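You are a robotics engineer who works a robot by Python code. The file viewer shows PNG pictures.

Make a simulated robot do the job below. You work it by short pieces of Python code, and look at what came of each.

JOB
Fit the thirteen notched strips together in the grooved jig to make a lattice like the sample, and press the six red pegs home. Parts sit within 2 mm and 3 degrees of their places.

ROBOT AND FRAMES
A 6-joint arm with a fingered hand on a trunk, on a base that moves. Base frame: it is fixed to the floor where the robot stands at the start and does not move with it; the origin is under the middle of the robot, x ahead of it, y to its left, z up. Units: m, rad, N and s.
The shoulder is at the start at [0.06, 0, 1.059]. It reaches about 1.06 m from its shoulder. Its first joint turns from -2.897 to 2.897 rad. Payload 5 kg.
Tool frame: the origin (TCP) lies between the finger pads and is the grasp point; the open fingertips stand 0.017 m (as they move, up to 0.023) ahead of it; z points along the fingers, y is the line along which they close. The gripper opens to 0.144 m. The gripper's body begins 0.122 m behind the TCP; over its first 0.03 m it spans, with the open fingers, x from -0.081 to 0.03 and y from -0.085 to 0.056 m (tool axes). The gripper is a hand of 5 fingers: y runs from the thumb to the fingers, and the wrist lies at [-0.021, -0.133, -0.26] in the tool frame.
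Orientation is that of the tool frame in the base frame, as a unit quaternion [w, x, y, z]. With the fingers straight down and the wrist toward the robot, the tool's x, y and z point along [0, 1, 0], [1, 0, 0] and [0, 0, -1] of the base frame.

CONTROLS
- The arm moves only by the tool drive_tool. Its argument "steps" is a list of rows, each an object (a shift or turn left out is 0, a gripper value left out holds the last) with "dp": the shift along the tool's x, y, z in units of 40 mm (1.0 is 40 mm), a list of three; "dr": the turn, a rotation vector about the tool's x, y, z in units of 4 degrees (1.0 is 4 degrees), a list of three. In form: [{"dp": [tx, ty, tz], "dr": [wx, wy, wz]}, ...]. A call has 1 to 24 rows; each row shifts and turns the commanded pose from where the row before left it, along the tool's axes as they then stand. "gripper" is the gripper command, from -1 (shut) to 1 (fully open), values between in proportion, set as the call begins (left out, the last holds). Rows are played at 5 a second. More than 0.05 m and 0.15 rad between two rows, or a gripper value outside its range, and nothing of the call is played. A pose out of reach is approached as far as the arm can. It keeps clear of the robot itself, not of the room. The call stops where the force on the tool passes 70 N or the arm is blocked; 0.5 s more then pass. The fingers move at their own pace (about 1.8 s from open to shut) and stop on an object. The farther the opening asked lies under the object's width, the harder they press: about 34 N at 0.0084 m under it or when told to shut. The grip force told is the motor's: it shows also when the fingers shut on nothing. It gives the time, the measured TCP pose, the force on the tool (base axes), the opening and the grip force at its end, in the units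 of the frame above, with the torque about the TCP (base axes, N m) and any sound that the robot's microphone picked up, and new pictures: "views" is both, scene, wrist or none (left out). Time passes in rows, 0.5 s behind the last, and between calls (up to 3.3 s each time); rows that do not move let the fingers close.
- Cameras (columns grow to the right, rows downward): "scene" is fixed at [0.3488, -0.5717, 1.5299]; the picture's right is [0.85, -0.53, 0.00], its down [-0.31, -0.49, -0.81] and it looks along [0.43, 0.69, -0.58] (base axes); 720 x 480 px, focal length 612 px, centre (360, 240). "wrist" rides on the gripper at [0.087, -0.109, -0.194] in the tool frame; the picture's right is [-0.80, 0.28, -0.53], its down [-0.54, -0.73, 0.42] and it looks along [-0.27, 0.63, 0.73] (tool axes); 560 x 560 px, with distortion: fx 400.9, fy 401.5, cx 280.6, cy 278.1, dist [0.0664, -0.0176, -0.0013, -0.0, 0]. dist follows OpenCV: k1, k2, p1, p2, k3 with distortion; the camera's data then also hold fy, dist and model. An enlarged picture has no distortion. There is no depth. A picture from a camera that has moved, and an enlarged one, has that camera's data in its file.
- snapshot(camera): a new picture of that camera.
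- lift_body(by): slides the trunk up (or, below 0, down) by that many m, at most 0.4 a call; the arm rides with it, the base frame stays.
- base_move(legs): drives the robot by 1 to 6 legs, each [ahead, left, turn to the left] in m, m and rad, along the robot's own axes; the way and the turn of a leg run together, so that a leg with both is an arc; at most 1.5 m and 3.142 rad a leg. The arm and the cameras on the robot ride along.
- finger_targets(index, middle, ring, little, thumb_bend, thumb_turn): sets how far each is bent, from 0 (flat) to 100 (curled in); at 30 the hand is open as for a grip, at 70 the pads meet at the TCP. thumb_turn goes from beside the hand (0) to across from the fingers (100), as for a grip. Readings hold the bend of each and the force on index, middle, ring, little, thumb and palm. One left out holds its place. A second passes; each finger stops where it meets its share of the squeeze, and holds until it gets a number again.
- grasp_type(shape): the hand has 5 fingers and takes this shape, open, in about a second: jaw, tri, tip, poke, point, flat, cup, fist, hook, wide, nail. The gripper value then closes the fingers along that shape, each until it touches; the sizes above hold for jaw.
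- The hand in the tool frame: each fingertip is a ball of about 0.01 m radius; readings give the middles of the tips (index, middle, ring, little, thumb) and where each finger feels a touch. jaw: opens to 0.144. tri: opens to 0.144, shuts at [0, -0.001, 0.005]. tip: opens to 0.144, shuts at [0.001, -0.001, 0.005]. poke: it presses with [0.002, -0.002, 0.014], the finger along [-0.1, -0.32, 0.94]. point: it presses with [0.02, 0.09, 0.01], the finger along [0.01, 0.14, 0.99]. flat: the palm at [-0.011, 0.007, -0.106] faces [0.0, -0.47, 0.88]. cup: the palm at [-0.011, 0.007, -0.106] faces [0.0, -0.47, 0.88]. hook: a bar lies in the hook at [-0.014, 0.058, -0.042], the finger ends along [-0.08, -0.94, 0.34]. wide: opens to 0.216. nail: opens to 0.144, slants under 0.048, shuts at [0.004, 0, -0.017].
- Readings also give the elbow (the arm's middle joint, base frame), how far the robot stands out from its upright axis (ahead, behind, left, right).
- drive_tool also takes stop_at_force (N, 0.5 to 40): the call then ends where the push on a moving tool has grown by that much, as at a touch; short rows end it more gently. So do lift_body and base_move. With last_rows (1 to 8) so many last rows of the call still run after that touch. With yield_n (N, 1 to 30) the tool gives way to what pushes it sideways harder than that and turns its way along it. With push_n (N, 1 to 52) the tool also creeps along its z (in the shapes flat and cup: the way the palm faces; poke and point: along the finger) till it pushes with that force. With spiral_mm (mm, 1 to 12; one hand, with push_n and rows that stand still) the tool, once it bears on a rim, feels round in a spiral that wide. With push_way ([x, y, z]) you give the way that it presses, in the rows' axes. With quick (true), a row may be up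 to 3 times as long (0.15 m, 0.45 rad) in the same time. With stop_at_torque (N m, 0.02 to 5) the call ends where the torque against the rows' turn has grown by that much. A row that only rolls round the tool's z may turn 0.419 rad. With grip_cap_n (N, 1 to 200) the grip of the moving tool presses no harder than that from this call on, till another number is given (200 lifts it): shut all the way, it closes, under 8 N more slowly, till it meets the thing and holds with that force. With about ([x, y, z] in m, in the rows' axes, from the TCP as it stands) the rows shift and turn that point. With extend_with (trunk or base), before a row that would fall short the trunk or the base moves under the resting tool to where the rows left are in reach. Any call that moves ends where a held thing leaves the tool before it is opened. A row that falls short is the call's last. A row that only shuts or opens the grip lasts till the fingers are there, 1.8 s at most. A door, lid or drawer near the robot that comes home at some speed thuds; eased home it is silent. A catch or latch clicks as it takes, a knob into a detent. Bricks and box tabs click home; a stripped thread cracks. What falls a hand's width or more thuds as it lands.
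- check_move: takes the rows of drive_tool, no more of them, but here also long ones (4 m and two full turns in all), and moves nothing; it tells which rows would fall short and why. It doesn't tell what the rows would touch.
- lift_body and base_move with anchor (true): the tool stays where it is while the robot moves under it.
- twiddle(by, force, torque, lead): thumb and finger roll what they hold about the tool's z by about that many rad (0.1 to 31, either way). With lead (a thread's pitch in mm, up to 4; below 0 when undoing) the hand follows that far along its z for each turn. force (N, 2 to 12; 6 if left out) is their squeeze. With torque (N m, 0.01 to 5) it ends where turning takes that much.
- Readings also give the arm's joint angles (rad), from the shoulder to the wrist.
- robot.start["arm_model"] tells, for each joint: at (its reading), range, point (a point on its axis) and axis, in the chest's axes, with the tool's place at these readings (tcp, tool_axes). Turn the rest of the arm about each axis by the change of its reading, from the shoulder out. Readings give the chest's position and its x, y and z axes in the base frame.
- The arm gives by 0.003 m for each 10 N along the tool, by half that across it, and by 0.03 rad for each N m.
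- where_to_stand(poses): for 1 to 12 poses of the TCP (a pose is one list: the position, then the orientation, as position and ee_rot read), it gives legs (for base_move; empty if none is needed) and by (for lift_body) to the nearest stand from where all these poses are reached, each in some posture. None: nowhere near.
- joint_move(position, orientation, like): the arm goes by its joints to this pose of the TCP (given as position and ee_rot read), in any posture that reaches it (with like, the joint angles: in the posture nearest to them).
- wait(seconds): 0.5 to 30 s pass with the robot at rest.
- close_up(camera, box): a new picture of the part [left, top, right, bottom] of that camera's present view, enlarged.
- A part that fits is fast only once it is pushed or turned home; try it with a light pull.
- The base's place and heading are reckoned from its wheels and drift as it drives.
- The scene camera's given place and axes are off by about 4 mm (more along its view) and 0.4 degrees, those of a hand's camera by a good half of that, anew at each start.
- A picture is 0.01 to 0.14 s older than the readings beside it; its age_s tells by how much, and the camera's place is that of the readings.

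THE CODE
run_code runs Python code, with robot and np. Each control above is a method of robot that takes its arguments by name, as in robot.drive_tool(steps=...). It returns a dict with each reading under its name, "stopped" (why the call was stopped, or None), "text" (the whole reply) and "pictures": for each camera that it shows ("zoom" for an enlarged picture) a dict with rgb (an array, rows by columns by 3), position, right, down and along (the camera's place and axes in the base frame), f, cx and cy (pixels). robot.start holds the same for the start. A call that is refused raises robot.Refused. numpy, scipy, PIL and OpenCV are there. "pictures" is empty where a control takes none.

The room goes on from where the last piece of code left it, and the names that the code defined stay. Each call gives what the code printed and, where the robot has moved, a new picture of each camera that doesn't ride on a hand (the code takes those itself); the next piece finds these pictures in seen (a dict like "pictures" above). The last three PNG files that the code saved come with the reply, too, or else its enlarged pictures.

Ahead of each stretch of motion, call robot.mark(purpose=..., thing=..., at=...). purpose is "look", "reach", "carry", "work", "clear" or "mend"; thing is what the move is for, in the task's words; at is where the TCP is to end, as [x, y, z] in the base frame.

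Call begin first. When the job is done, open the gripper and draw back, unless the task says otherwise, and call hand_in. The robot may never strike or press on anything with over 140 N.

Request:
begin()

```text
The code runs in /workdir/runs/start0.
clock: 0.0
position: [0.4404, -0.2669, 1.0202]
ee_rot: [-0.001, 0.707, 0.707, 0.0]
contact_force: [0.2, 0.7, 0.4]
torque: [-0.01, -0.01, -0.01]
opening: 0.1441
grasp_force: 0.1
shape: jaw
bend: [30.0, 30.0, 30.0, 30.0, 30.0, 97.0]
finger forces: [0.1, 0.0, 0.1, 0.0, 0.1, 0.1]
fingertips: [[0.0092, 0.0813, 0.0056], [-0.0159, 0.0824, 0.006], [-0.0389, 0.083, 0.0002], [-0.0615, 0.0799, -0.0258], [-0.0001, -0.0833, 0.0027]]
joint angles: [0.86, -0.138, 0.0, 2.133, 0.424, 0.949, -1.503]
elbow: [0.05, 0.0086, 1.416]
trunk travel left (down, up): [-0.468, 0.122]
robot x, y, heading: [-0.0026, -0.003, 0.005]
stands out: [0.549, 0.319, 0.319, 0.356]
chest position: [0.0009, -0.0007, 1.0591]
chest axes: [[1.0, 0.0, -0.0003], [0.0, 1.0, 0.0002], [0.0003, -0.0002, 1.0]]
at 0 s; pictures: scene
```

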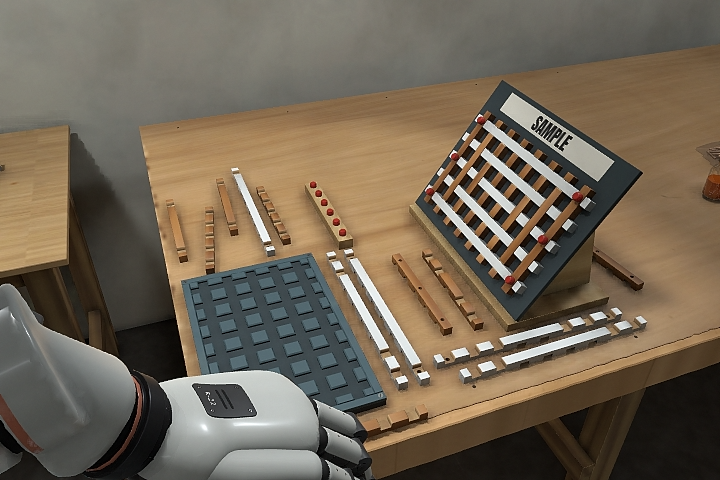

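```python
import pprint
from PIL import Image
print(robot.start.keys())
pprint.pprint(robot.start['arm_model'])
p=robot.start['pictures']['scene']
print({k:v for k,v in p.items() if k!='rgb'})
r=robot.close_up(camera='scene',box=[400,70,660,330])
r=robot.close_up(camera='scene',box=[150,150,370,300])
r=robot.close_up(camera='scene',box=[310,230,520,400])
```

```text
dict_keys(['stopped', 'text', 'clock', 'position', 'ee_rot', 'contact_force', 'torque', 'opening', 'grasp_force', 'shape', 'bend', 'finger forces', 'fingertips', 'joint angles', 'elbow', 'trunk travel left (down, up)', 'robot x, y, heading', 'stands out', 'chest position', 'chest axes', 'pictures', 'arm_model'])
{'at': [0.85975, -0.13823, 0.0, 2.13244, 0.42481, 0.94963, -1.50255],
 'axis': [[0.0003, -0.0002, -1.0],
          [0.7577, 0.6526, 0.0001],
          [0.0, 0.0, 0.0],
          [0.7577, 0.6526, 0.0001],
          [0.5951, -0.6908, -0.4106],
          [0.9911, 0.0584, 0.1201],
          [0.6015, -0.0008, -0.7989]],
 'point': [[0.0597, 0.0002, -0.1714],
           [0.0597, 0.0002, 0.0003],
           [0.0501, 0.0113, 0.1054],
           [0.0531, 0.0079, 0.356],
           [0.1417, -0.095, 0.3378],
           [0.3077, -0.2877, 0.2232],
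           [0.3498, -0.2878, 0.1673]],
 'range': [[-2.86234, 2.86234],
           [-1.46608, 2.05949],
           [0.0, 0.0],
           [0.03491, 2.56563],
           [-2.86234, 2.86234],
           [-2.86234, 2.86234],
           [-3.00197, 3.00197]],
 'slides': [False, False, False, False, False, False, False],
 'tcp': [0.441, -0.2666, -0.037],
 'tool_axes': [[0.0008, 1.0, -0.0004],
               [1.0, -0.0008, -0.0004],
               [-0.0004, -0.0004, -1.0]]}
{'position': array([ 0.3488, -0.5717,  1.5299]), 'right': array([ 0.8468, -0.5319,  0.    ]), 'down': array([-0.3106, -0.4944, -0.8119]), 'along': array([ 0.4319,  0.6875, -0.5838]), 'f': 612.1, 'cx': 360.0, 'cy': 240.0, 'age_s': 0.048}
at 0 s; pictures: 002_zoom.png, 003_zoom.png, 004_zoom.png
```

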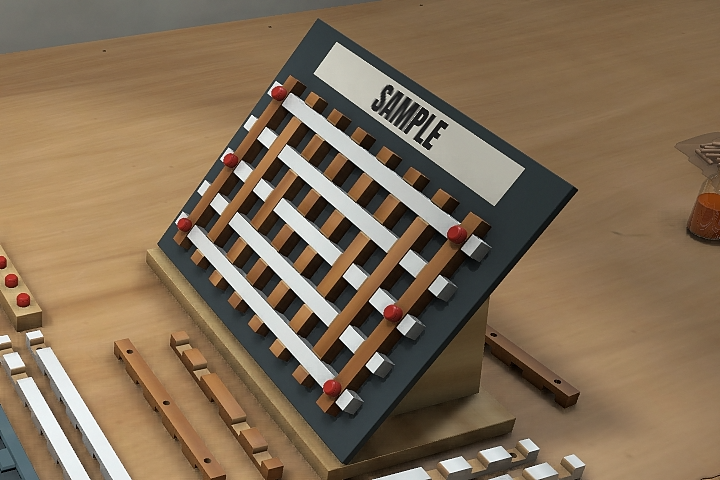

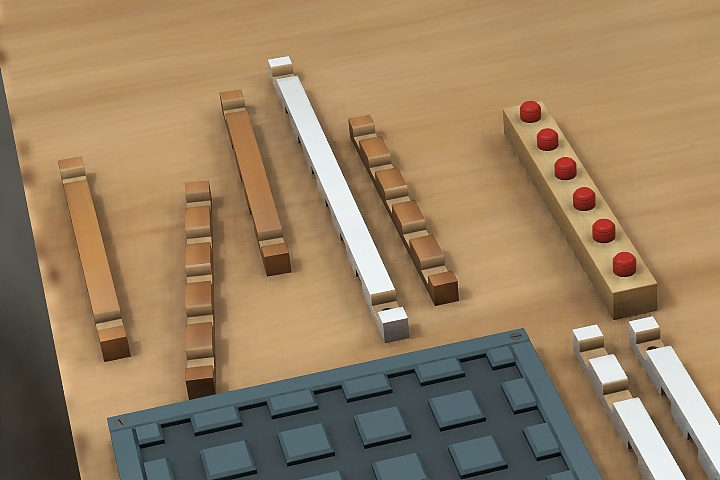

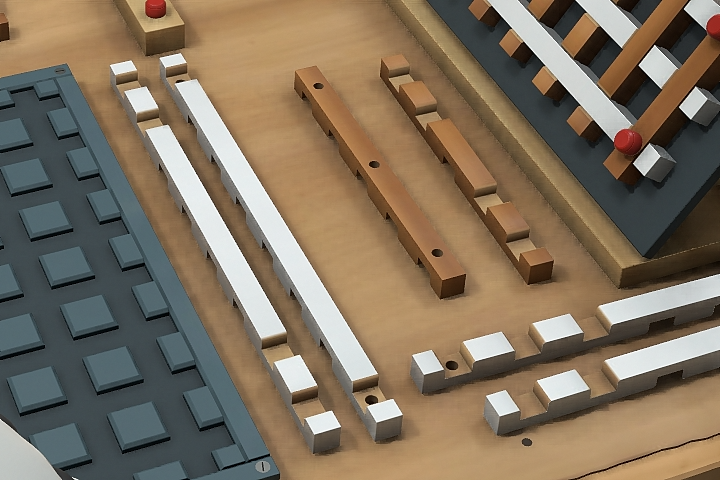

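```python
def save(r,name,key=None):
    pics=r['pictures']
    k=key or list(pics.keys())[0]
    Image.fromarray(pics[k]['rgb']).save(name)
    return pics[k]
z1=save(robot.close_up(camera='scene',box=[415,100,605,300]),'a.png')
z2=save(robot.close_up(camera='scene',box=[420,290,660,400]),'b.png')
w0=save(robot.snapshot(camera='wrist'),'c.png')
print({k:v for k,v in w0.items() if k!='rgb'})
print({k:v for k,v in z1.items() if k!='rgb'}, z1['rgb'].shape)
```

```text
{'position': array([ 0.3325, -0.1799,  1.216 ]), 'right': array([ 0.2838, -0.7969,  0.5333]), 'down': array([-0.7273, -0.5413, -0.4219]), 'along': array([ 0.6249, -0.2681, -0.7333]), 'f': 400.9, 'cx': 280.6, 'cy': 278.1, 'fy': 401.5, 'dist': array([ 0.0664, -0.0176, -0.0013, -0.    ,  0.    ]), 'model': 'radial', 'age_s': 0.036}
{'position': array([ 0.3488, -0.5717,  1.5299]), 'right': array([ 0.8468, -0.5319,  0.    ]), 'down': array([-0.3106, -0.4944, -0.8119]), 'along': array([ 0.4319,  0.6875, -0.5838]), 'f': 1469.2, 'cx': 0.0, 'cy': 336.0, 'age_s': 0.048} (480, 720, 3)
at 0 s; pictures: a.png, b.png, c.png
```

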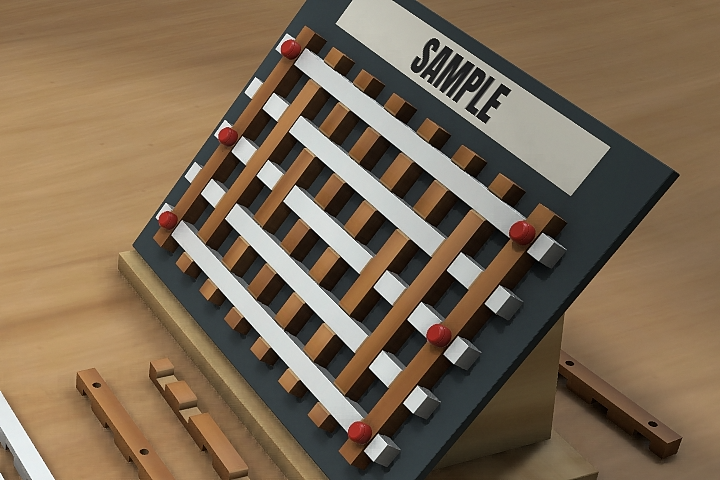

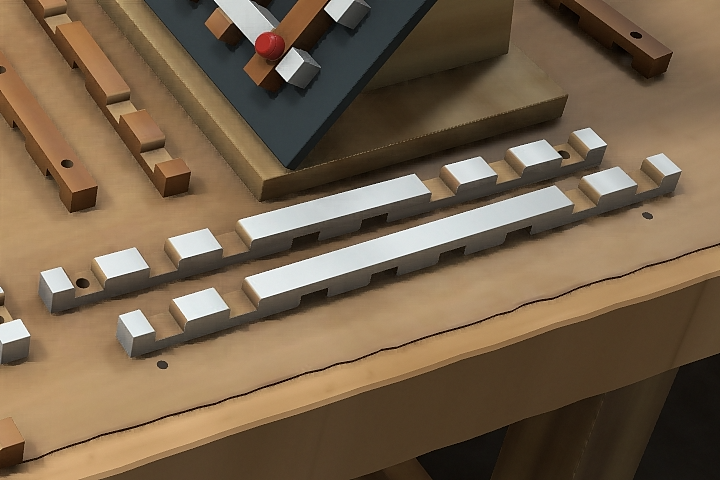

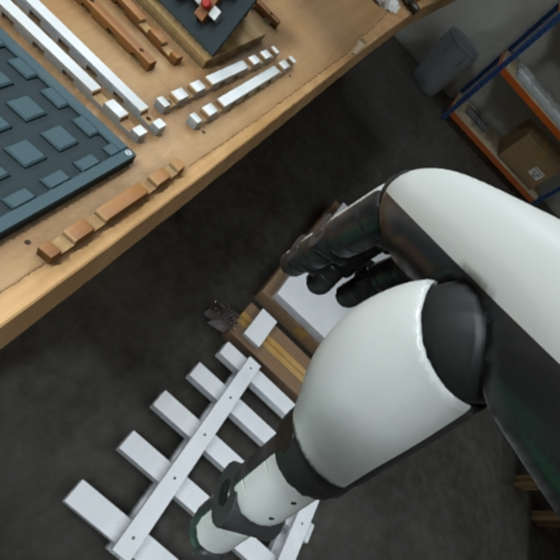

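```python
import cv2
from scipy.spatial.transform import Rotation as Rot
np.set_printoptions(precision=4,suppress=True,linewidth=150)
def ray(p,u,v):
    if 'dist' in p and p.get('dist') is not None:
        K=np.array([[p['f'],0,p['cx']],[0,p.get('fy',p['f']),p['cy']],[0,0,1]])
        x,y=cv2.undistortPoints(np.array([[[u,v]]],float),K,np.array(p['dist'],float))[0,0]
    else:
        x=(u-p['cx'])/p['f']; y=(v-p['cy'])/p.get('fy',p['f'])
    d=np.array(p['along'])+x*np.array(p['right'])+y*np.array(p['down'])
    return np.array(p['position'],float),d/np.linalg.norm(d)
def onz(p,u,v,z):
    o,d=ray(p,u,v); return o+d*(z-o[2])/d[2]
def proj(p,P):
    P=np.atleast_2d(P)-np.array(p['position'])
    x=P@np.array(p['right']);y=P@np.array(p['down']);z=P@np.array(p['along'])
    x=x/z;y=y/z
    if 'dist' in p and p.get('dist') is not None:
        k1,k2,p1,p2,k3=p['dist']; r2=x*x+y*y
        c=1+k1*r2+k2*r2**2+k3*r2**3
        x,y=x*c+2*p1*x*y+p2*(r2+2*x*x), y*c+p1*(r2+2*y*y)+2*p2*x*y
    return np.stack([x*p['f']+p['cx'],y*p.get('fy',p['f'])+p['cy']],-1)
def tri(*obs):
    A=np.zeros((3,3));b=np.zeros(3);L=[]
    for p,u,v in obs:
        o,d=ray(p,u,v);M=np.eye(3)-np.outer(d,d);A+=M;b+=M@o;L.append((M,o))
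    P=np.linalg.solve(A,b)
    return P,[float(np.linalg.norm(M@(P-o))) for M,o in L]
wz=save(robot.close_up(camera='wrist',box=[90,20,310,240]),'a.png')
sz=save(robot.close_up(camera='scene',box=[350,330,530,450]),'b.png')
print({k:v for k,v in wz.items() if k!='rgb'},wz['rgb'].shape)
```

```text
{'position': array([ 0.3325, -0.1799,  1.216 ]), 'right': array([ 0.2838, -0.7969,  0.5333]), 'down': array([-0.7273, -0.5413, -0.4219]), 'along': array([ 0.6249, -0.2681, -0.7333]), 'f': 1033.5, 'cx': 484.2, 'cy': 651.8, 'age_s': 0.036} (560, 560, 3)
at 0 s; pictures: a.png, b.png
```

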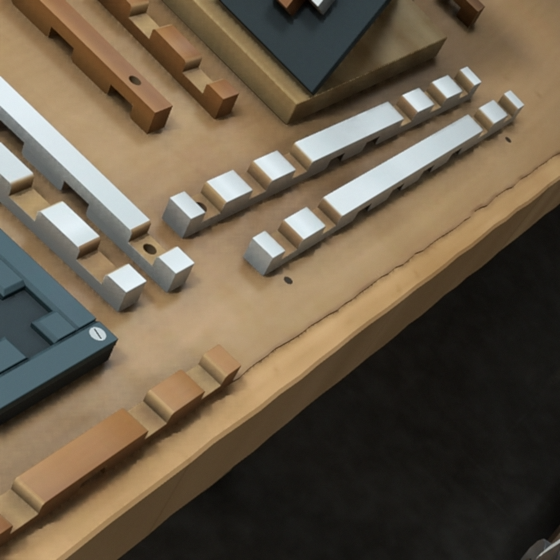

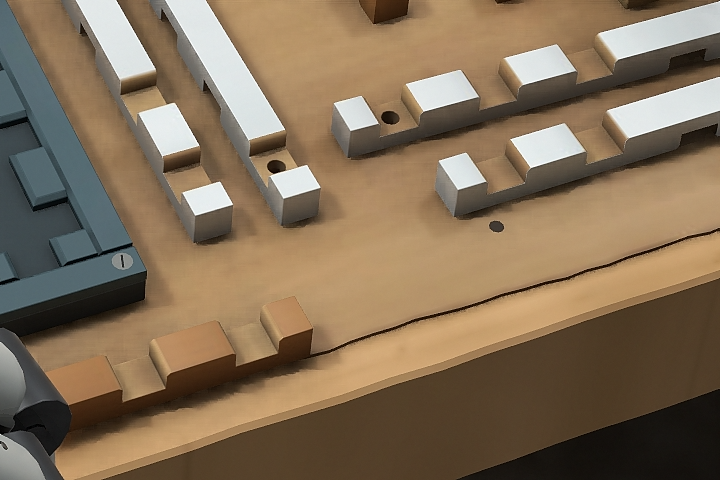

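```python
print('spot',tri((sz,496.5,227),(wz,288.5,280.5)))
print('screw',tri((sz,122,261),(wz,98,334)))
print('holeG',tri((sz,275,167),(wz,149,248)))
print('topK',tri((sz,456,165),(wz,265,245)))
print('topF',tri((sz,207,199),(wz,124,280)))
print('topG',tri((sz,294,182),(wz,175,262)))
print('topJ',tri((sz,355,112),(wz,184,205)))
print('topM',tri((sz,286,317),(wz,220,361)))
print('spot2',tri((z2,647.5,216),(wz,508,140)))
```

```text
spot (array([ 0.828 , -0.1347,  0.8081]), [0.0014552205504571286, 0.0014552205504571197])
screw (array([ 0.6893, -0.0863,  0.8281]), [0.001708473848839178, 0.0017084738488390308])
holeG (array([ 0.7689, -0.0728,  0.8183]), [0.0015694540303167722, 0.0015694540303167084])
topK (array([ 0.8232, -0.1142,  0.8238]), [4.6560164968589734e-05, 4.6560164968479545e-05])
topF (array([ 0.7344, -0.0761,  0.8233]), [0.0010223144475634586, 0.0010223144475634482])
topG (array([ 0.7666, -0.0873,  0.8239]), [0.0008787198038770327, 0.0008787198038769526])
topJ (array([ 0.8089, -0.0705,  0.8227]), [0.000792051976434648, 0.0007920519764346094])
topM (array([ 0.7277, -0.1347,  0.8221]), [0.001559963316449098, 0.0015599633164492463])
spot2 (array([ 1.1273, -0.1951,  0.8049]), [0.0006954055651953615, 0.0006954055651954514])
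at 0 s; pictures: none, as the robot has not moved
```

```python
def mosaic(k=3):
    tiles=[]
    W,H=720//k,480//k
    for i in range(k):
        for j in range(k):
            tiles.append(robot.close_up(camera='scene',box=[i*W,j*H,(i+1)*W,(j+1)*H])['pictures']['zoom'])
    return tiles
def ortho(pics,z,xr,yr,res=0.001,grid=0.05):
    # image: right = +x, up = +y
    xs=np.arange(xr[0],xr[1],res); ys=np.arange(yr[1],yr[0],-res)
    X,Y=np.meshgrid(xs,ys); P=np.stack([X.ravel(),Y.ravel(),np.full(X.size,z)],-1)
    out=np.zeros(X.shape+(3,),np.uint8)
    if isinstance(pics,dict): pics=[pics]
    for p in pics:
        uv=proj(p,P).reshape(X.shape+(2,)).astype(np.float32)
        h,w=p['rgb'].shape[:2]
        m=(uv[...,0]>=-0.6)&(uv[...,0]<=w+.1)&(uv[...,1]>=-0.6)&(uv[...,1]<=h+.1)&(((P-p['position'])@p['along']).reshape(X.shape)>0)
        im=cv2.remap(p['rgb'],uv[...,0]-PO,uv[...,1]-PO,cv2.INTER_CUBIC,borderMode=cv2.BORDER_REPLICATE)
        out[m]=im[m]
    if grid:
        ov=out.copy()
        for gx in np.arange(np.ceil(xr[0]/grid-1e-9)*grid,xr[1],grid):
            c=int(round((gx-xr[0])/res)); cv2.line(ov,(c,0),(c,out.shape[0]),(0,255,0),1); cv2.putText(out,'%.2f'%gx,(c+2,12),0,0.4,(255,255,0),1);cv2.putText(ov,'%.2f'%gx,(c+2,12),0,0.4,(255,255,0),1)
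        for gy in np.arange(np.ceil(yr[0]/grid-1e-9)*grid,yr[1],grid):
            c=int(round((yr[1]-gy)/res)); cv2.line(ov,(0,c),(out.shape[1],c),(0,255,0),1); cv2.putText(out,'%.2f'%gy,(2,c-2),0,0.4,(255,255,0),1);cv2.putText(ov,'%.2f'%gy,(2,c-2),0,0.4,(255,255,0),1)
        out=cv2.addWeighted(out,0.75,ov,0.25,0)
    return out
PO=0.0
tiles0=mosaic(3)
o=ortho(tiles0,0.823,(0.35,1.35),(-0.3,0.7),0.001)
Image.fromarray(o).save('a.png')
print([ (t['f'],t['cx'],t['cy']) for t in tiles0])
```

```text
[(1836.4, 1080.0, 720.0), (1836.4, 1080.0, 240.0), (1836.4, 1080.0, -240.0), (1836.4, 360.0, 720.0), (1836.4, 360.0, 240.0), (1836.4, 360.0, -240.0), (1836.4, -360.0, 720.0), (1836.4, -360.0, 240.0), (1836.4, -360.0, -240.0)]
at 0 s; pictures: a.png
```

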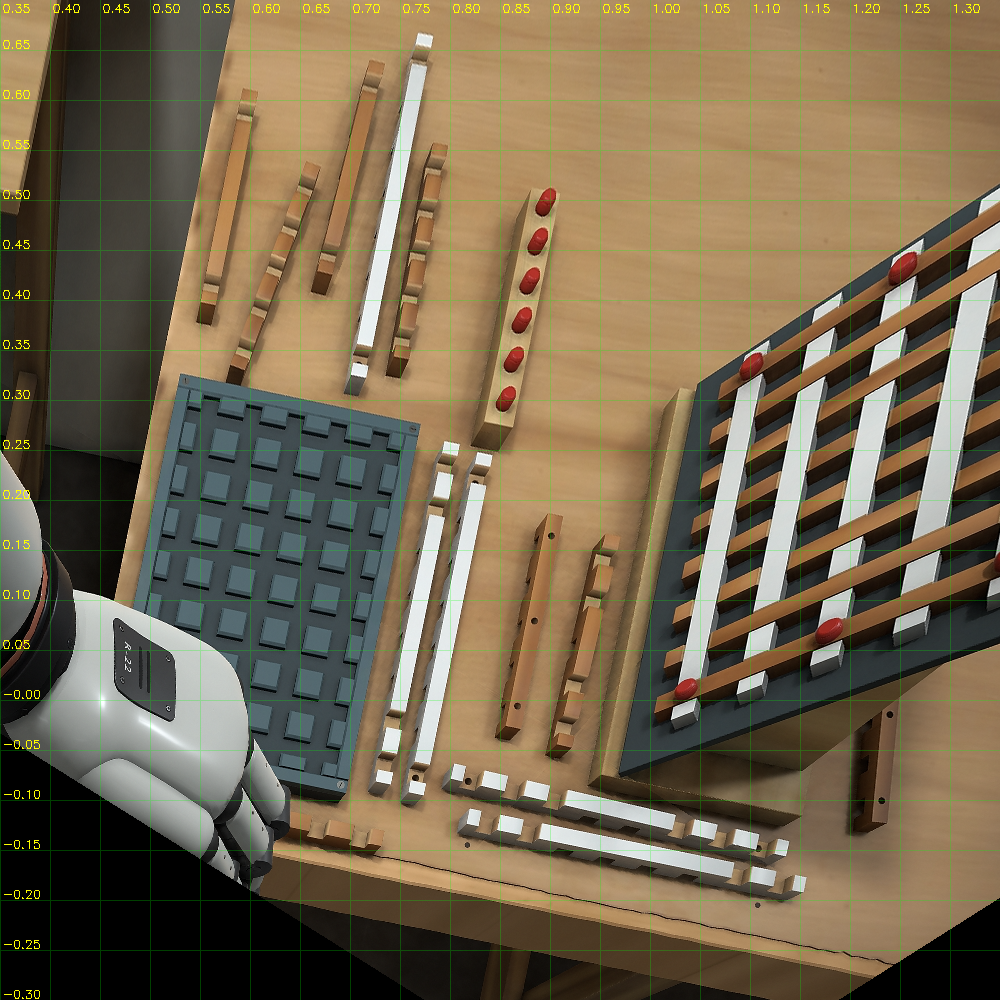

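```python
o=ortho(w0,0.03,(-0.4,2.6),(-2.4,0.6),0.003,grid=0.2)
Image.fromarray(o).save('a.png')
s0=robot.start['pictures']['scene']
zb=save(robot.close_up(camera='scene',box=[480,140,720,340]),'b.png')
wb=save(robot.close_up(camera='wrist',box=[140,0,420,280]),'c.png')
```

```text
at 0 s; pictures: a.png, b.png, c.png
```

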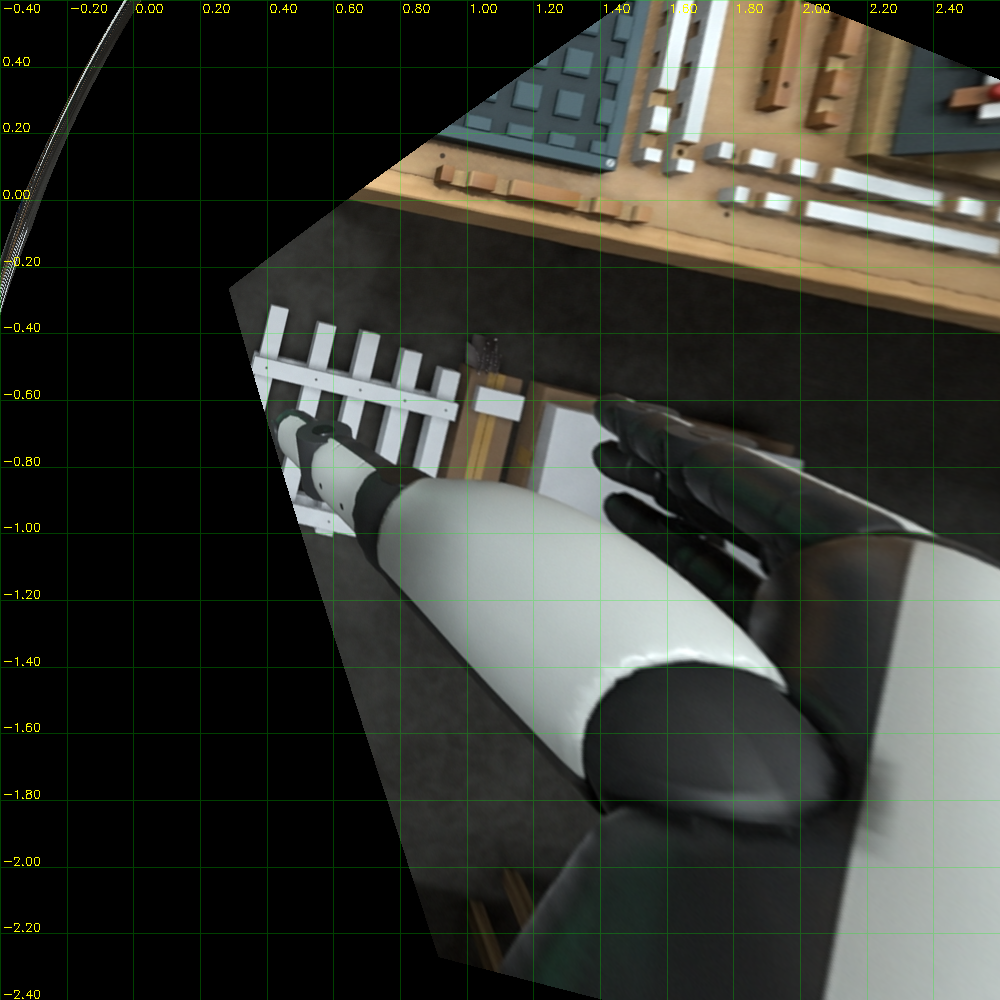

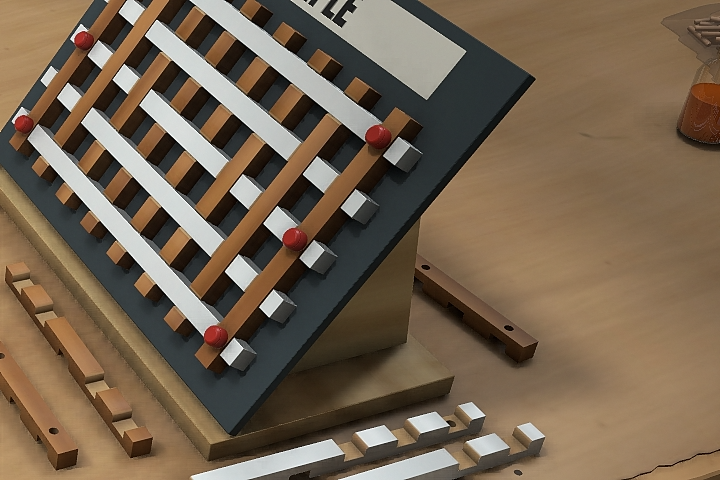

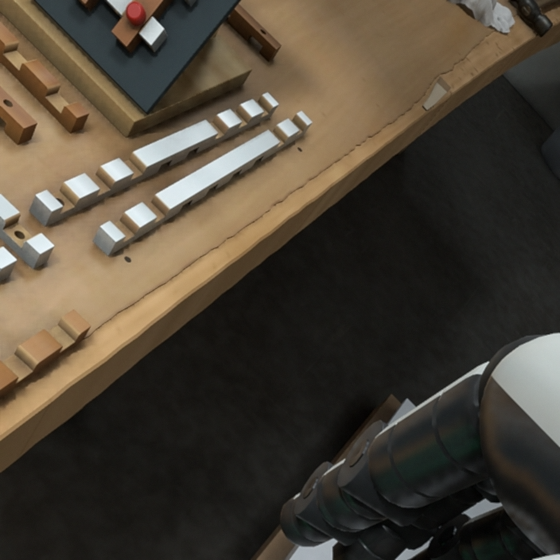

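```python
th=np.radians(-11.3)
U=np.array([np.cos(th),np.sin(th),0]);V=np.array([-np.sin(th),np.cos(th),0]);Z=np.array([0,0,1.])
def uv(P): P=np.asarray(P); return np.stack([P@U,P@V,P@Z],-1)
def onplane(p,u,v,n,d0):
    o,d=ray(p,u,v); return o+d*(d0-o@n)/(d@n)
P,e=tri((zb,230,433),(wb,149,108));print('board low right',P,uv(P),e)
v0=P@V
print('board top right',uv(onplane(zb,531,73,V,v0)),uv(onplane(zb,535,78,V,v0)))
P,e=tri((zb,454,378),(wb,251,70));print('foot back right top',uv(P),e)
P,e=tri((zb,211,442),(wb,134,120));print('foot front right top',uv(P),e)
P,e=tri((zb,509,328),(wb,259,38));print('L hole',uv(P),e)
print('L hole on z',uv(onz(zb,509,328,0.823)),uv(onz(zb,426,268,0.823)), uv(onz(zb,520,348,0.823)),uv(onz(zb,538,342,0.823)))
print('post', uv(onz(zb,407,342,0.828)))
print('board top left', uv(onz(s0,503,80,onplane(zb,531,73,V,v0)[2])))
print('table corner', uv(onz(s0,139,126,0.808)), uv(onz(s0,186,375,0.808)), uv(onz(s0,372,455,0.808)), uv(onz(s0,719,328,0.808)))
print('jig corners',[uv(onz(s0,*q,0.828)) for q in [(182,281),(310,254),(386,397)]])
print('shoulder',uv([0.06,0,1.059]))
```

```text
board low right [ 0.9618 -0.0789  0.8342] [0.9586 0.1111 0.8342] [0.0017577645335699478, 0.0017577645335700818]
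board top right [1.1349 0.1111 1.0788] [1.1395 0.1111 1.0743]
foot back right top [1.1518 0.1125 0.8218] [0.0008292153484075851, 0.0008292153484076635]
foot front right top [0.9467 0.1138 0.8255] [0.0004051171833780359, 0.00040511718337791125]
L hole [1.2352 0.1478 0.8135] [0.002558472643395911, 0.002558472643395851]
L hole on z [1.2273 0.1427 0.823 ] [1.2178 0.2278 0.823 ] [1.2186 0.1207 0.823 ] [1.2361 0.1215 0.823 ]
post [1.1392 0.1519 0.828 ]
board top left [1.1357 0.5013 1.0788]
table corner [0.4375 1.1579 0.808 ] [0.4326 0.2076 0.808 ] [ 0.6486 -0.0269  0.808 ] [ 1.2858 -0.0061  0.808 ]
jig corners [array([0.4575, 0.4158, 0.828 ]), array([0.6961, 0.4112, 0.828 ]), array([0.698 , 0.0427, 0.828 ])]
shoulder [0.0588 0.0118 1.059 ]
at 0 s; pictures: none, as the robot has not moved
```

```python
def W(u,v,z): return u*U+v*V+z*Z
def quat(R): q=Rot.from_matrix(R).as_quat(); return [float(q[3]),float(q[0]),float(q[1]),float(q[2])]
def mat(q): return Rot.from_quat([q[1],q[2],q[3],q[0]]).as_matrix()
def Rtool(yaw,tilt=0,roll=0):
    # yaw (deg): direction of tool y from table u ; tilt about tool y ; roll about tool x
    a=np.radians(yaw); y=np.cos(a)*U+np.sin(a)*V; z=-Z; x=np.cross(y,z)
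    R=np.stack([x,y,z],1)
    return R@Rot.from_euler('y',tilt,degrees=True).as_matrix()@Rot.from_euler('x',roll,degrees=True).as_matrix()
for name,P,R in [('L tilt45',W(1.222,0.14,0.82),Rtool(0,45)),('L straight',W(1.222,0.228,0.82),Rtool(0)),('L far side',W(1.222,0.228,0.82),Rtool(180)),('L yaw60',W(1.222,0.14,0.82),Rtool(60)),('J wrist right',W(0.97,0.08,0.82),Rtool(90)),('K wrist left',W(0.99,0.04,0.82),Rtool(-90)),('E',W(0.67,0.57,0.82),Rtool(0))]:
    r=robot.where_to_stand(poses=[[float(x) for x in P]+quat(R)])
    print(name,r['text'])
```

```text
L tilt45 legs: None
by: None
L straight legs: None
by: None
L far side legs: None
by: None
L yaw60 legs: None
by: None
J wrist right legs: None
by: None
K wrist left legs: None
by: None
E legs: [[0.075, 0.075, 0.0]]
by: 0.0
at 0 s; pictures: scene
```

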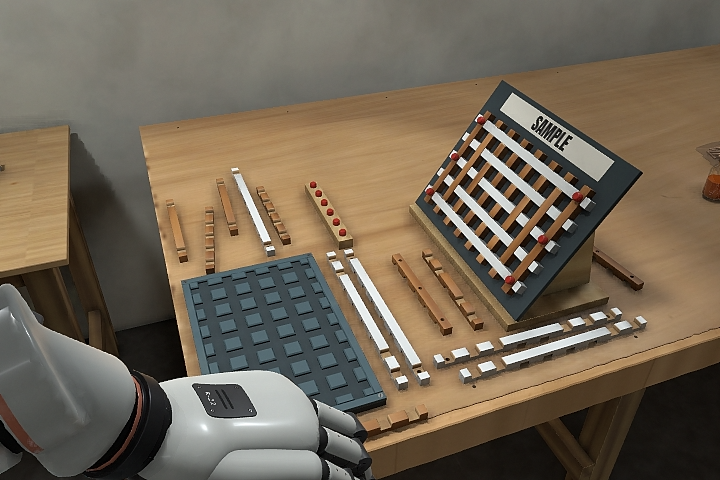

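```python
import time
def wts(P,R):
    r=robot.where_to_stand(poses=[[float(x) for x in P]+quat(R)]); return r['legs'],r['by']
t=time.time()
for u in [0.9,0.95,1.0,1.05,1.1,1.15,1.2]:
    print('fwd',u,wts(W(u,0.05,0.82),Rtool(0)))
for v in [0.9,1.0,1.2,1.4,1.7]:
    print('left',v,wts(W(-0.1,v,0.9),Rtool(90)))
for v in [-1.0,-1.2,-1.4,-1.7]:
    print('right',v,wts(W(-0.1,v,0.9),Rtool(-90)))
print(time.time()-t)
```

```text
fwd 0.9 ([[0.15, 0.0, 0.0]], 0.0)
fwd 0.95 ([[0.15, 0.0, 0.0]], 0.0)
fwd 1.0 ([[0.15, -0.075, 0.0]], 0.0)
fwd 1.05 ([[0.15, -0.075, 0.0]], 0.0)
fwd 1.1 (None, None)
fwd 1.15 (None, None)
fwd 1.2 (None, None)
left 0.9 ([[0.0, 0.15, 0.0]], 0.1)
left 1.0 ([[0.0, 0.3, 0.0]], 0.0)
left 1.2 ([[-0.075, 0.525, 0.0]], 0.1)
left 1.4 ([[-0.075, 0.675, 0.0], [0.0, 0.0, 1.047]], 0.1)
left 1.7 (None, None)
right -1.0 ([[-0.075, -0.3, 0.0]], 0.0)
right -1.2 ([[-0.225, -0.45, 0.0]], 0.0)
right -1.4 ([[-0.225, -0.675, 0.0]], 0.0)
right -1.7 ([[-0.225, -0.975, 0.0]], 0.0)
8.114789009094238
at 0 s; pictures: scene
```

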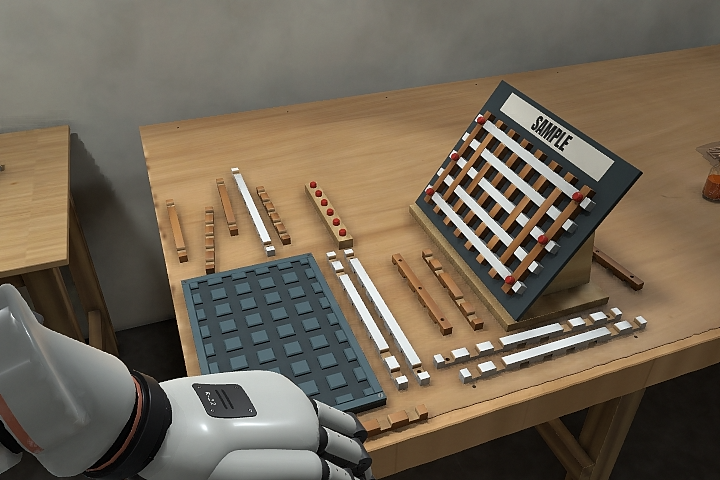

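```python
ja=save(robot.close_up(camera='scene',box=[270,310,390,390]),'a.png')
jb=save(robot.close_up(camera='scene',box=[175,245,295,325]),'b.png')
jc=save(robot.close_up(camera='scene',box=[270,175,390,255]),'c.png')
```

```text
at 0 s; pictures: a.png, b.png, c.png
```

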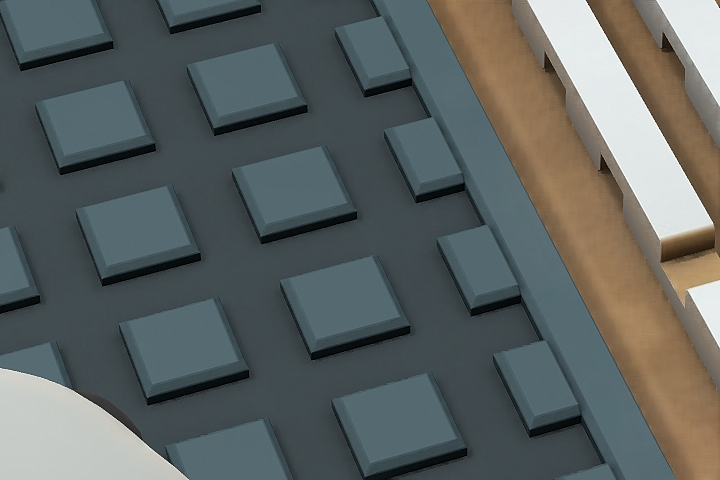

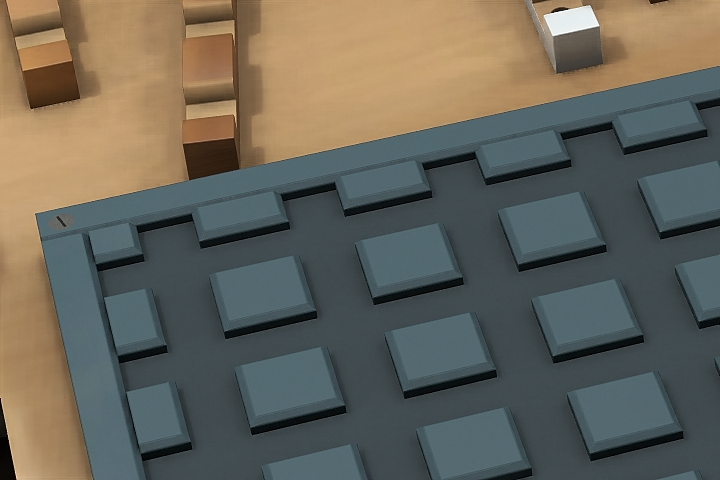

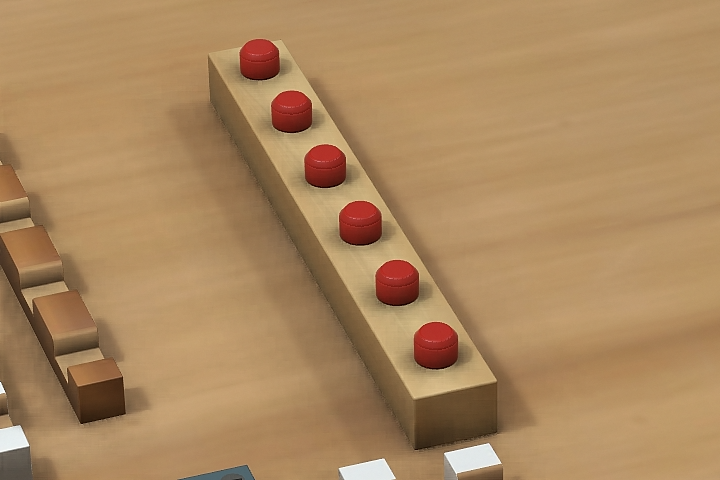

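```python
def tiles_for(camera,box,w=120,h=80,ov=8):
    out=[]
    Wd,Hd=(720,480) if camera=='scene' else (560,560)
    nx=max(1,int(np.ceil((box[2]-box[0]-ov)/(w-ov))));ny=max(1,int(np.ceil((box[3]-box[1]-ov)/(h-ov))))
    for i in range(nx):
        for j in range(ny):
            l=int(np.clip(box[0]+i*(w-ov),0,Wd-w));t=int(np.clip(box[1]+j*(h-ov),0,Hd-h))
            out.append(robot.close_up(camera=camera,box=[l,t,l+w,t+h])['pictures']['zoom'])
    return out
t=time.time()
T0=tiles_for('scene',[150,160,660,440])
print(len(T0),time.time()-t)
def orthoUV(pics,z,ur,vr,res=0.0005,grid=0.05):
    # picture: right = +u, up = +v
    xs=np.arange(ur[0],ur[1],res); ys=np.arange(vr[1],vr[0],-res)
    X,Y=np.meshgrid(xs,ys); P=X.reshape(-1,1)*U+Y.reshape(-1,1)*V+z*Z
    out=np.zeros(X.shape+(3,),np.uint8)
    if isinstance(pics,dict): pics=[pics]
    for p in pics:
        q=proj(p,P).reshape(X.shape+(2,)).astype(np.float32)-0.5
        h,w=p['rgb'].shape[:2]
        m=(q[...,0]>=0)&(q[...,0]<=w-1)&(q[...,1]>=0)&(q[...,1]<=h-1)&(((P-p['position'])@p['along']).reshape(X.shape)>0)
        if not m.any(): continue
        im=cv2.remap(p['rgb'],q[...,0],q[...,1],cv2.INTER_LINEAR,borderMode=cv2.BORDER_REPLICATE)
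        out[m]=im[m]
    if grid:
        ov=out.copy()
        for gx in np.arange(np.ceil(ur[0]/grid-1e-9)*grid,ur[1],grid):
            c=int(round((gx-ur[0])/res)); cv2.line(ov,(c,0),(c,out.shape[0]),(0,255,0),1)
            for I in (out,ov): cv2.putText(I,'%.2f'%gx,(c+2,12),0,0.4,(255,255,0),1)
        for gy in np.arange(np.ceil(vr[0]/grid-1e-9)*grid,vr[1],grid):
            c=int(round((vr[1]-gy)/res)); cv2.line(ov,(0,c),(out.shape[1],c),(0,255,0),1)
            for I in (out,ov): cv2.putText(I,'%.2f'%gy,(2,c-2),0,0.4,(255,255,0),1)
        out=cv2.addWeighted(out,0.75,ov,0.25,0)
    return out
Image.fromarray(orthoUV(T0,0.823,(0.42,0.92),(-0.05,0.45))).save('a.png')
Image.fromarray(orthoUV(T0,0.823,(0.42,0.92),(0.35,0.85))).save('b.png')
Image.fromarray(orthoUV(T0,0.823,(0.78,1.28),(-0.05,0.40))).save('c.png')
```

```text
20 11.153796911239624
at 0 s; pictures: a.png, b.png, c.png
```

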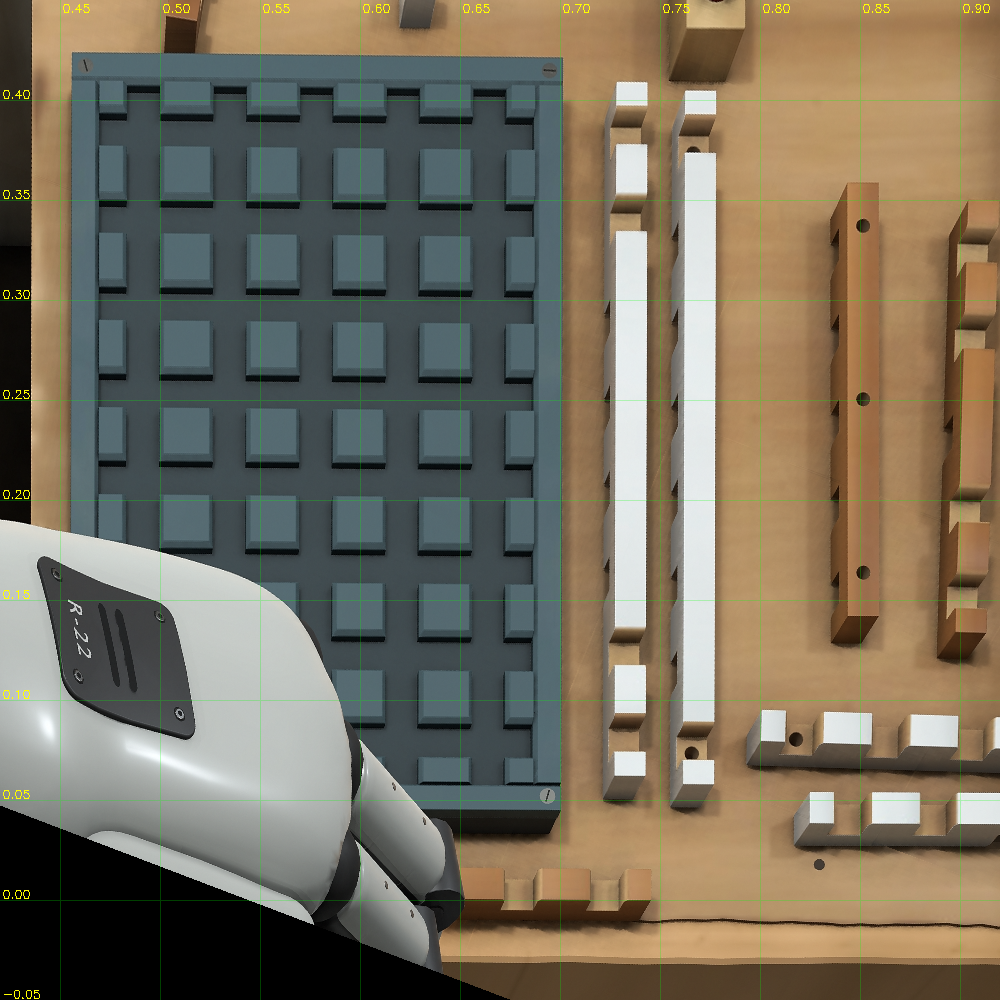

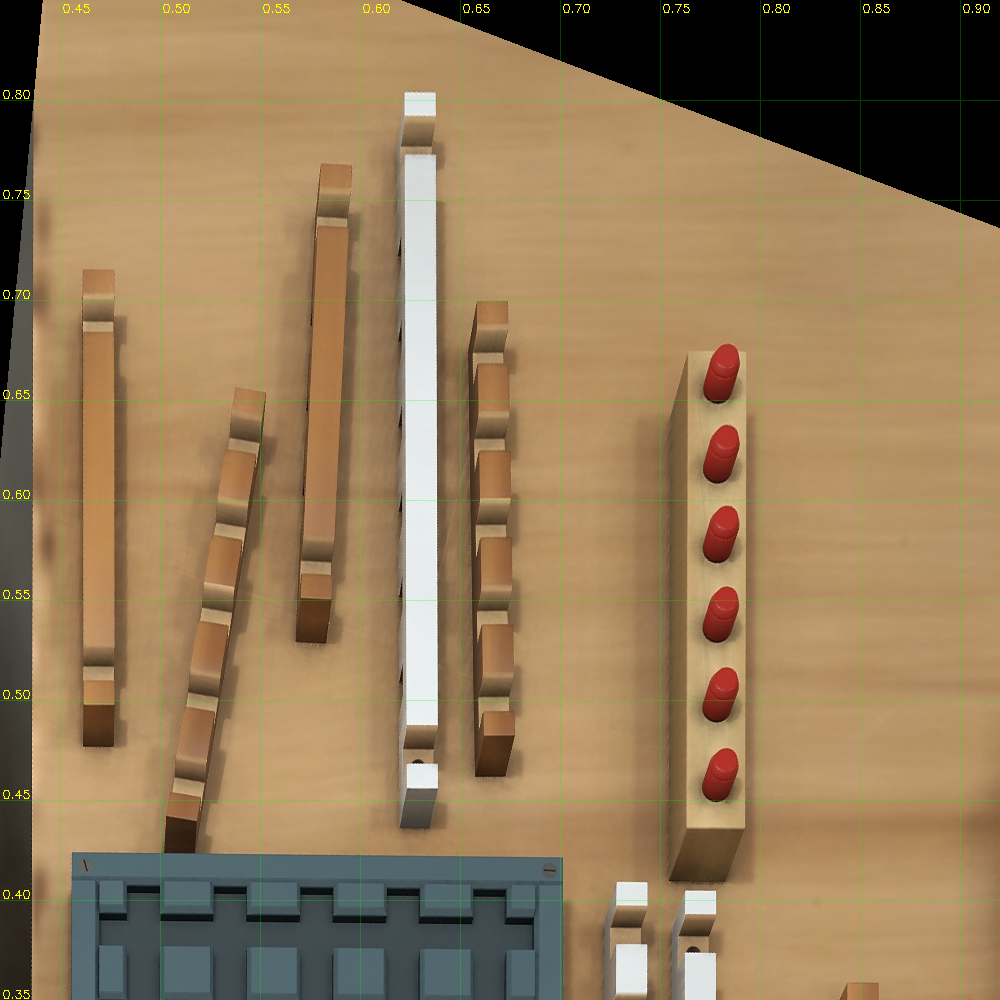

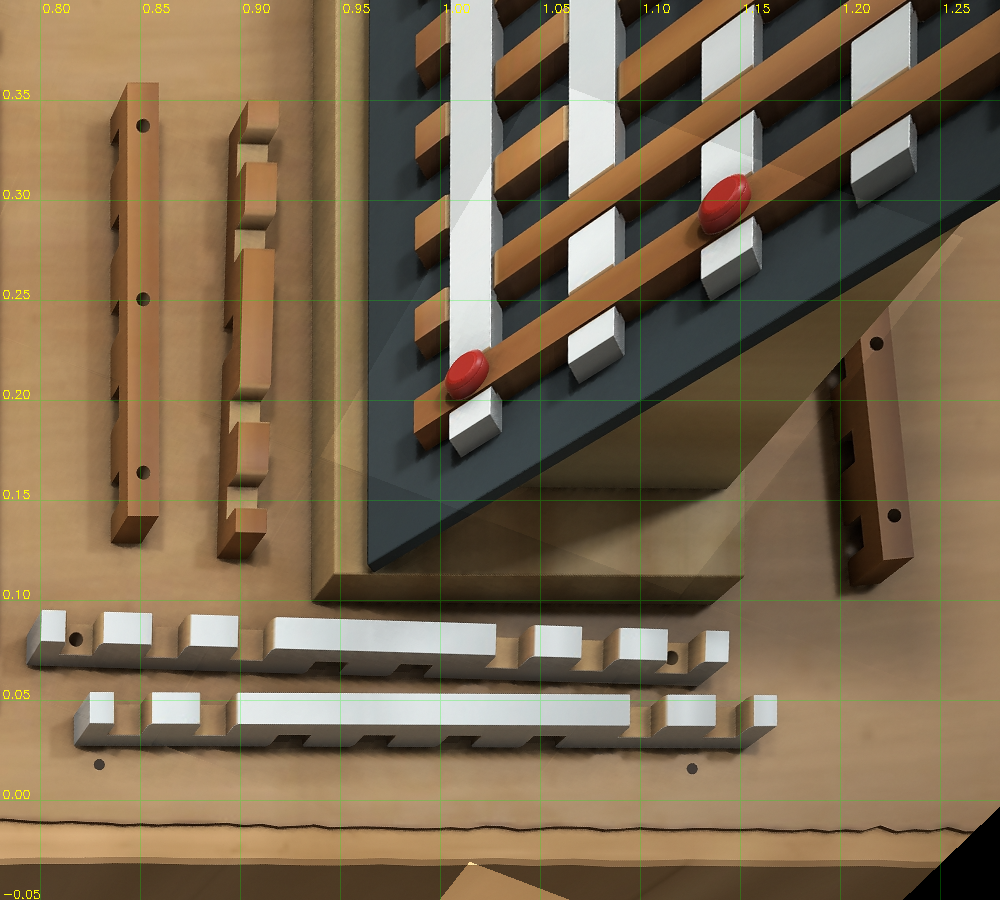

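```python
AM=robot.start['arm_model']
JI=[0,1,3,4,5,6]
AX=[np.array(AM['axis'][i])/np.linalg.norm(AM['axis'][i]) for i in JI]; PT=[np.array(AM['point'][i]) for i in JI]
Q0=np.array([AM['at'][i] for i in JI]); RNG=np.array([AM['range'][i] for i in JI])
R0=np.array(AM['tool_axes']).T; u_,s_,vt_=np.linalg.svd(R0); R0=u_@vt_; P0=np.array(AM['tcp'])
def rod(a,t):
    K=np.array([[0,-a[2],a[1]],[a[2],0,-a[0]],[-a[1],a[0],0]]); return np.eye(3)+np.sin(t)*K+(1-np.cos(t))*K@K
def fk(q):
    R=np.eye(3);p=np.zeros(3);ax=[];pt=[]
    for i in range(6):
        a=R@AX[i];c=R@PT[i]+p;ax.append(a);pt.append(c)
        Ri=rod(a,q[i]-Q0[i]);R=Ri@R;p=Ri@(p-c)+c
    return R@P0+p,R@R0,ax,pt
def ik(P,R,q,it=30):
    q=q.copy()
    for k in range(it):
        p,Rr,ax,pt=fk(q)
        e=np.r_[P-p,0.3*Rot.from_matrix(R@Rr.T).as_rotvec()]
        if np.linalg.norm(e)<1e-5: break
        J=np.array([np.r_[np.cross(ax[i],p-pt[i]),0.3*ax[i]] for i in range(6)]).T
        d=J.T@np.linalg.solve(J@J.T+1e-6*np.eye(6),e)
        m=np.abs(d).max()
        q+=d*(min(1,0.3/m))
    return q,np.linalg.norm(e)
def chest(stand):
    u,v,h,z=stand
    return W(u,v,z),Rot.from_euler('z',np.radians(h)+th).as_matrix()
def interp(Pa,Ra,Pb,Rb,n):
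    rv=Rot.from_matrix(Rb@Ra.T).as_rotvec()
    return [(Pa+(Pb-Pa)*s,Rot.from_rotvec(rv*s).as_matrix()@Ra) for s in np.linspace(0,1,n+1)[1:]]
def simpath(stand,poses,q,first=None,n=8):
    cp,cR=chest(stand)
    p,R,_,_=fk(q); Pa,Ra=cp+cR@p,cR@R
    out=[]
    for nm,Pb,Rb in poses:
        qs=[];em=0
        for P,R in interp(Pa,Ra,Pb,Rb,n):
            q,e=ik(cR.T@(P-cp),cR.T@R,q);qs.append(q);em=max(em,e)
        qs=np.array(qs)
        out.append((nm,q,em,np.abs(qs[:,4]).min(),np.minimum(qs-RNG[:,0],RNG[:,1]-qs).min()))
        Pa,Ra=Pb,Rb
    return out
JC=np.array([0.578,0.232]);PIT=0.043
def seq(by=-90):
    S=[]
    def br(nm,u,v,j,yaw=0):
        S.append((nm+' pick',W(u,v,0.82),Rtool(yaw)));S.append((nm+' put',W(JC[0],JC[1]+(j-3.5)*PIT,0.84),Rtool(by)))
    def wh(nm,u,v,i,yaw=0,tilt=0):
        S.append((nm+' pick',W(u,v,0.82),Rtool(yaw,tilt)));S.append((nm+' put',W(JC[0]+(i-2)*PIT,JC[1],0.84),Rtool(0,tilt)))
    S.append(('via',W(0.58,0.2,0.95),Rtool(0)))
    br('B',0.527,0.547,3,-9);br('E',0.667,0.59,4)
    wh('J',0.972,0.082,2,90,-20)
    br('I',0.908,0.24,5);br('M',0.638,0.008,2,by)
    wh('F',0.735,0.236,1);wh('K',0.996,0.045,3,90,-15)
    br('A',0.468,0.607,6);br('C',0.585,0.66,1)
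    wh('D',0.63,0.632,0);wh('G',0.769,0.232,4)
    br('H',0.851,0.25,7)
    S.append(('peg',W(0.78,0.66,0.84),Rtool(0)));S.append(('pegput',W(0.492,0.08,0.85),Rtool(0)))
    return S
for st in [(0.14,0.05,0,0.95)]:
    for o in simpath(st,seq(),Q0): print(o[0].ljust(8),o[1].round(2),'%.4f q5min %.2f lim %.2f'%o[2:])
print(Rtool(90,-20)[:,2]@U, Rtool(0,45)[:,2]@V)
```

```text
via      [-0.48 -0.48  2.32 -0.65  0.88  0.47] 0.0000 q5min 0.76 lim 0.15
B pick   [-1.2   0.37  1.76 -1.09  1.18  1.46] 0.0000 q5min 0.90 lim 0.26
B put    [-0.69  0.17  1.98 -1.03  1.75  1.9 ] 0.0000 q5min 1.28 lim 0.58
E pick   [-1.    0.59  1.43 -0.99  1.03  1.13] 0.0000 q5min 1.03 lim 0.63
E put    [-0.76  0.24  1.89 -1.02  1.81  1.91] 0.0000 q5min 1.15 lim 0.68
J pick   [ 0.14  0.91  0.91  0.35  1.42 -2.48] 0.0000 q5min 0.06 lim 0.42
J put    [-0.8  -0.11  2.33 -1.21  1.04  1.  ] 0.0000 q5min 0.24 lim 0.23
I pick   [-0.28  0.54  1.5  -0.51  0.58  0.4 ] 0.0000 q5min 0.57 lim 0.31
I put    [-0.82  0.32  1.78 -1.02  1.87  1.91] 0.0000 q5min 0.67 lim 0.78
M pick   [-0.22  0.11  2.11 -1.09  1.39  1.75] 0.0000 q5min 1.39 lim 0.45
M put    [-0.61  0.1   2.07 -1.03  1.69  1.87] 0.0000 q5min 1.43 lim 0.44
F pick   [-0.39  0.13  2.09 -0.76  0.45  0.81] 0.0000 q5min 0.45 lim 0.42
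F put    [-0.67 -0.42  2.56 -0.91  0.69  1.03] 0.0000 q5min 0.46 lim 0.00
K pick   [ 0.18  1.15  0.47  0.16  1.72 -2.43] 0.0045 q5min 0.28 lim 0.06
K put    [-0.67 -0.08  2.27 -1.13  0.88  0.98] 0.0000 q5min 0.30 lim 0.29
A pick   [-1.32  0.42  1.69 -1.09  1.18  1.42] 0.0000 q5min 0.93 lim 0.32
A put    [-0.87  0.4   1.67 -1.03  1.95  1.9 ] 0.0000 q5min 1.30 lim 0.86
C pick   [-1.17  0.66  1.32 -1.04  1.18  1.18] 0.0000 q5min 1.18 lim 0.94
C put    [-0.53  0.04  2.14 -1.05  1.63  1.84] 0.0000 q5min 1.26 lim 0.43
D pick   [-1.08  0.64  1.35 -1.01  1.11  1.15] 0.0000 q5min 1.11 lim 0.47
D put    [-0.79 -0.54  2.64 -0.94  0.81  1.07] 0.0000 q5min 0.81 lim -0.07
G pick   [-0.35  0.2   2.   -0.69  0.45  0.72] 0.0000 q5min 0.45 lim -0.02
G put    [-0.45 -0.08  2.27 -0.79  0.51  0.85] 0.0000 q5min 0.45 lim 0.30
H pick   [-0.33  0.41  1.71 -0.6   0.52  0.56] 0.0000 q5min 0.48 lim 0.36
H put    [-0.92  0.49  1.53 -1.05  2.03  1.88] 0.0000 q5min 0.67 lim 0.77
peg      [-0.92  1.05  0.59 -0.93  1.34  0.69] 0.0000 q5min 1.34 lim 0.56
pegput   [-0.05 -0.85  2.77 -0.23  0.67 -0.08] 0.0000 q5min 0.62 lim -0.20
0.3420201433256686 0.7071067811865475
at 0 s; pictures: none, as the robot has not moved
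```

```python
def stand_ok(x,y,d=0.70):
    poses=[]
    for a in (100,-100,0,):
        a=np.radians(a); r=np.array([np.cos(a),np.sin(a),0])
        yv=r; zv=-Z; R=np.stack([np.cross(yv,zv),yv,zv],1)
        wrist=np.array([x+0.06-0.0026,y-0.003,1.35])+r*np.sqrt(d*d-0.2**2)
        P=wrist-R@np.array([-0.021,-0.133,-0.26])
        poses.append([float(c) for c in P]+quat(R))
    r=robot.where_to_stand(poses=poses); return r['legs'],r['by']
t=time.time()
for x,y in [(0.15,0),(0.225,0),(0.3,0),(0.225,-0.075),(0.225,-0.15),(0.3,-0.15),(0.15,-0.15),(0.15,-0.3),(0.3,-0.3),(0.225,0.15),(0.3,0.3),(0.3,0.45),(0.45,-0.525),(0.75,-0.6),(0.975,-0.6)]:
    print((x,y),stand_ok(x,y))
print(time.time()-t)
```

```text
(0.15, 0) ([[0.15, 0.0, 0.0]], 0.1)
(0.225, 0) (None, None)
(0.3, 0) (None, None)
(0.225, -0.075) (None, None)
(0.225, -0.15) (None, None)
(0.3, -0.15) (None, None)
(0.15, -0.15) (None, None)
(0.15, -0.3) (None, None)
(0.3, -0.3) (None, None)
(0.225, 0.15) (None, None)
(0.3, 0.3) (None, None)
(0.3, 0.45) (None, None)
(0.45, -0.525) (None, None)
(0.75, -0.6) (None, None)
(0.975, -0.6) (None, None)
3.5341291427612305
at 0 s; pictures: scene
```

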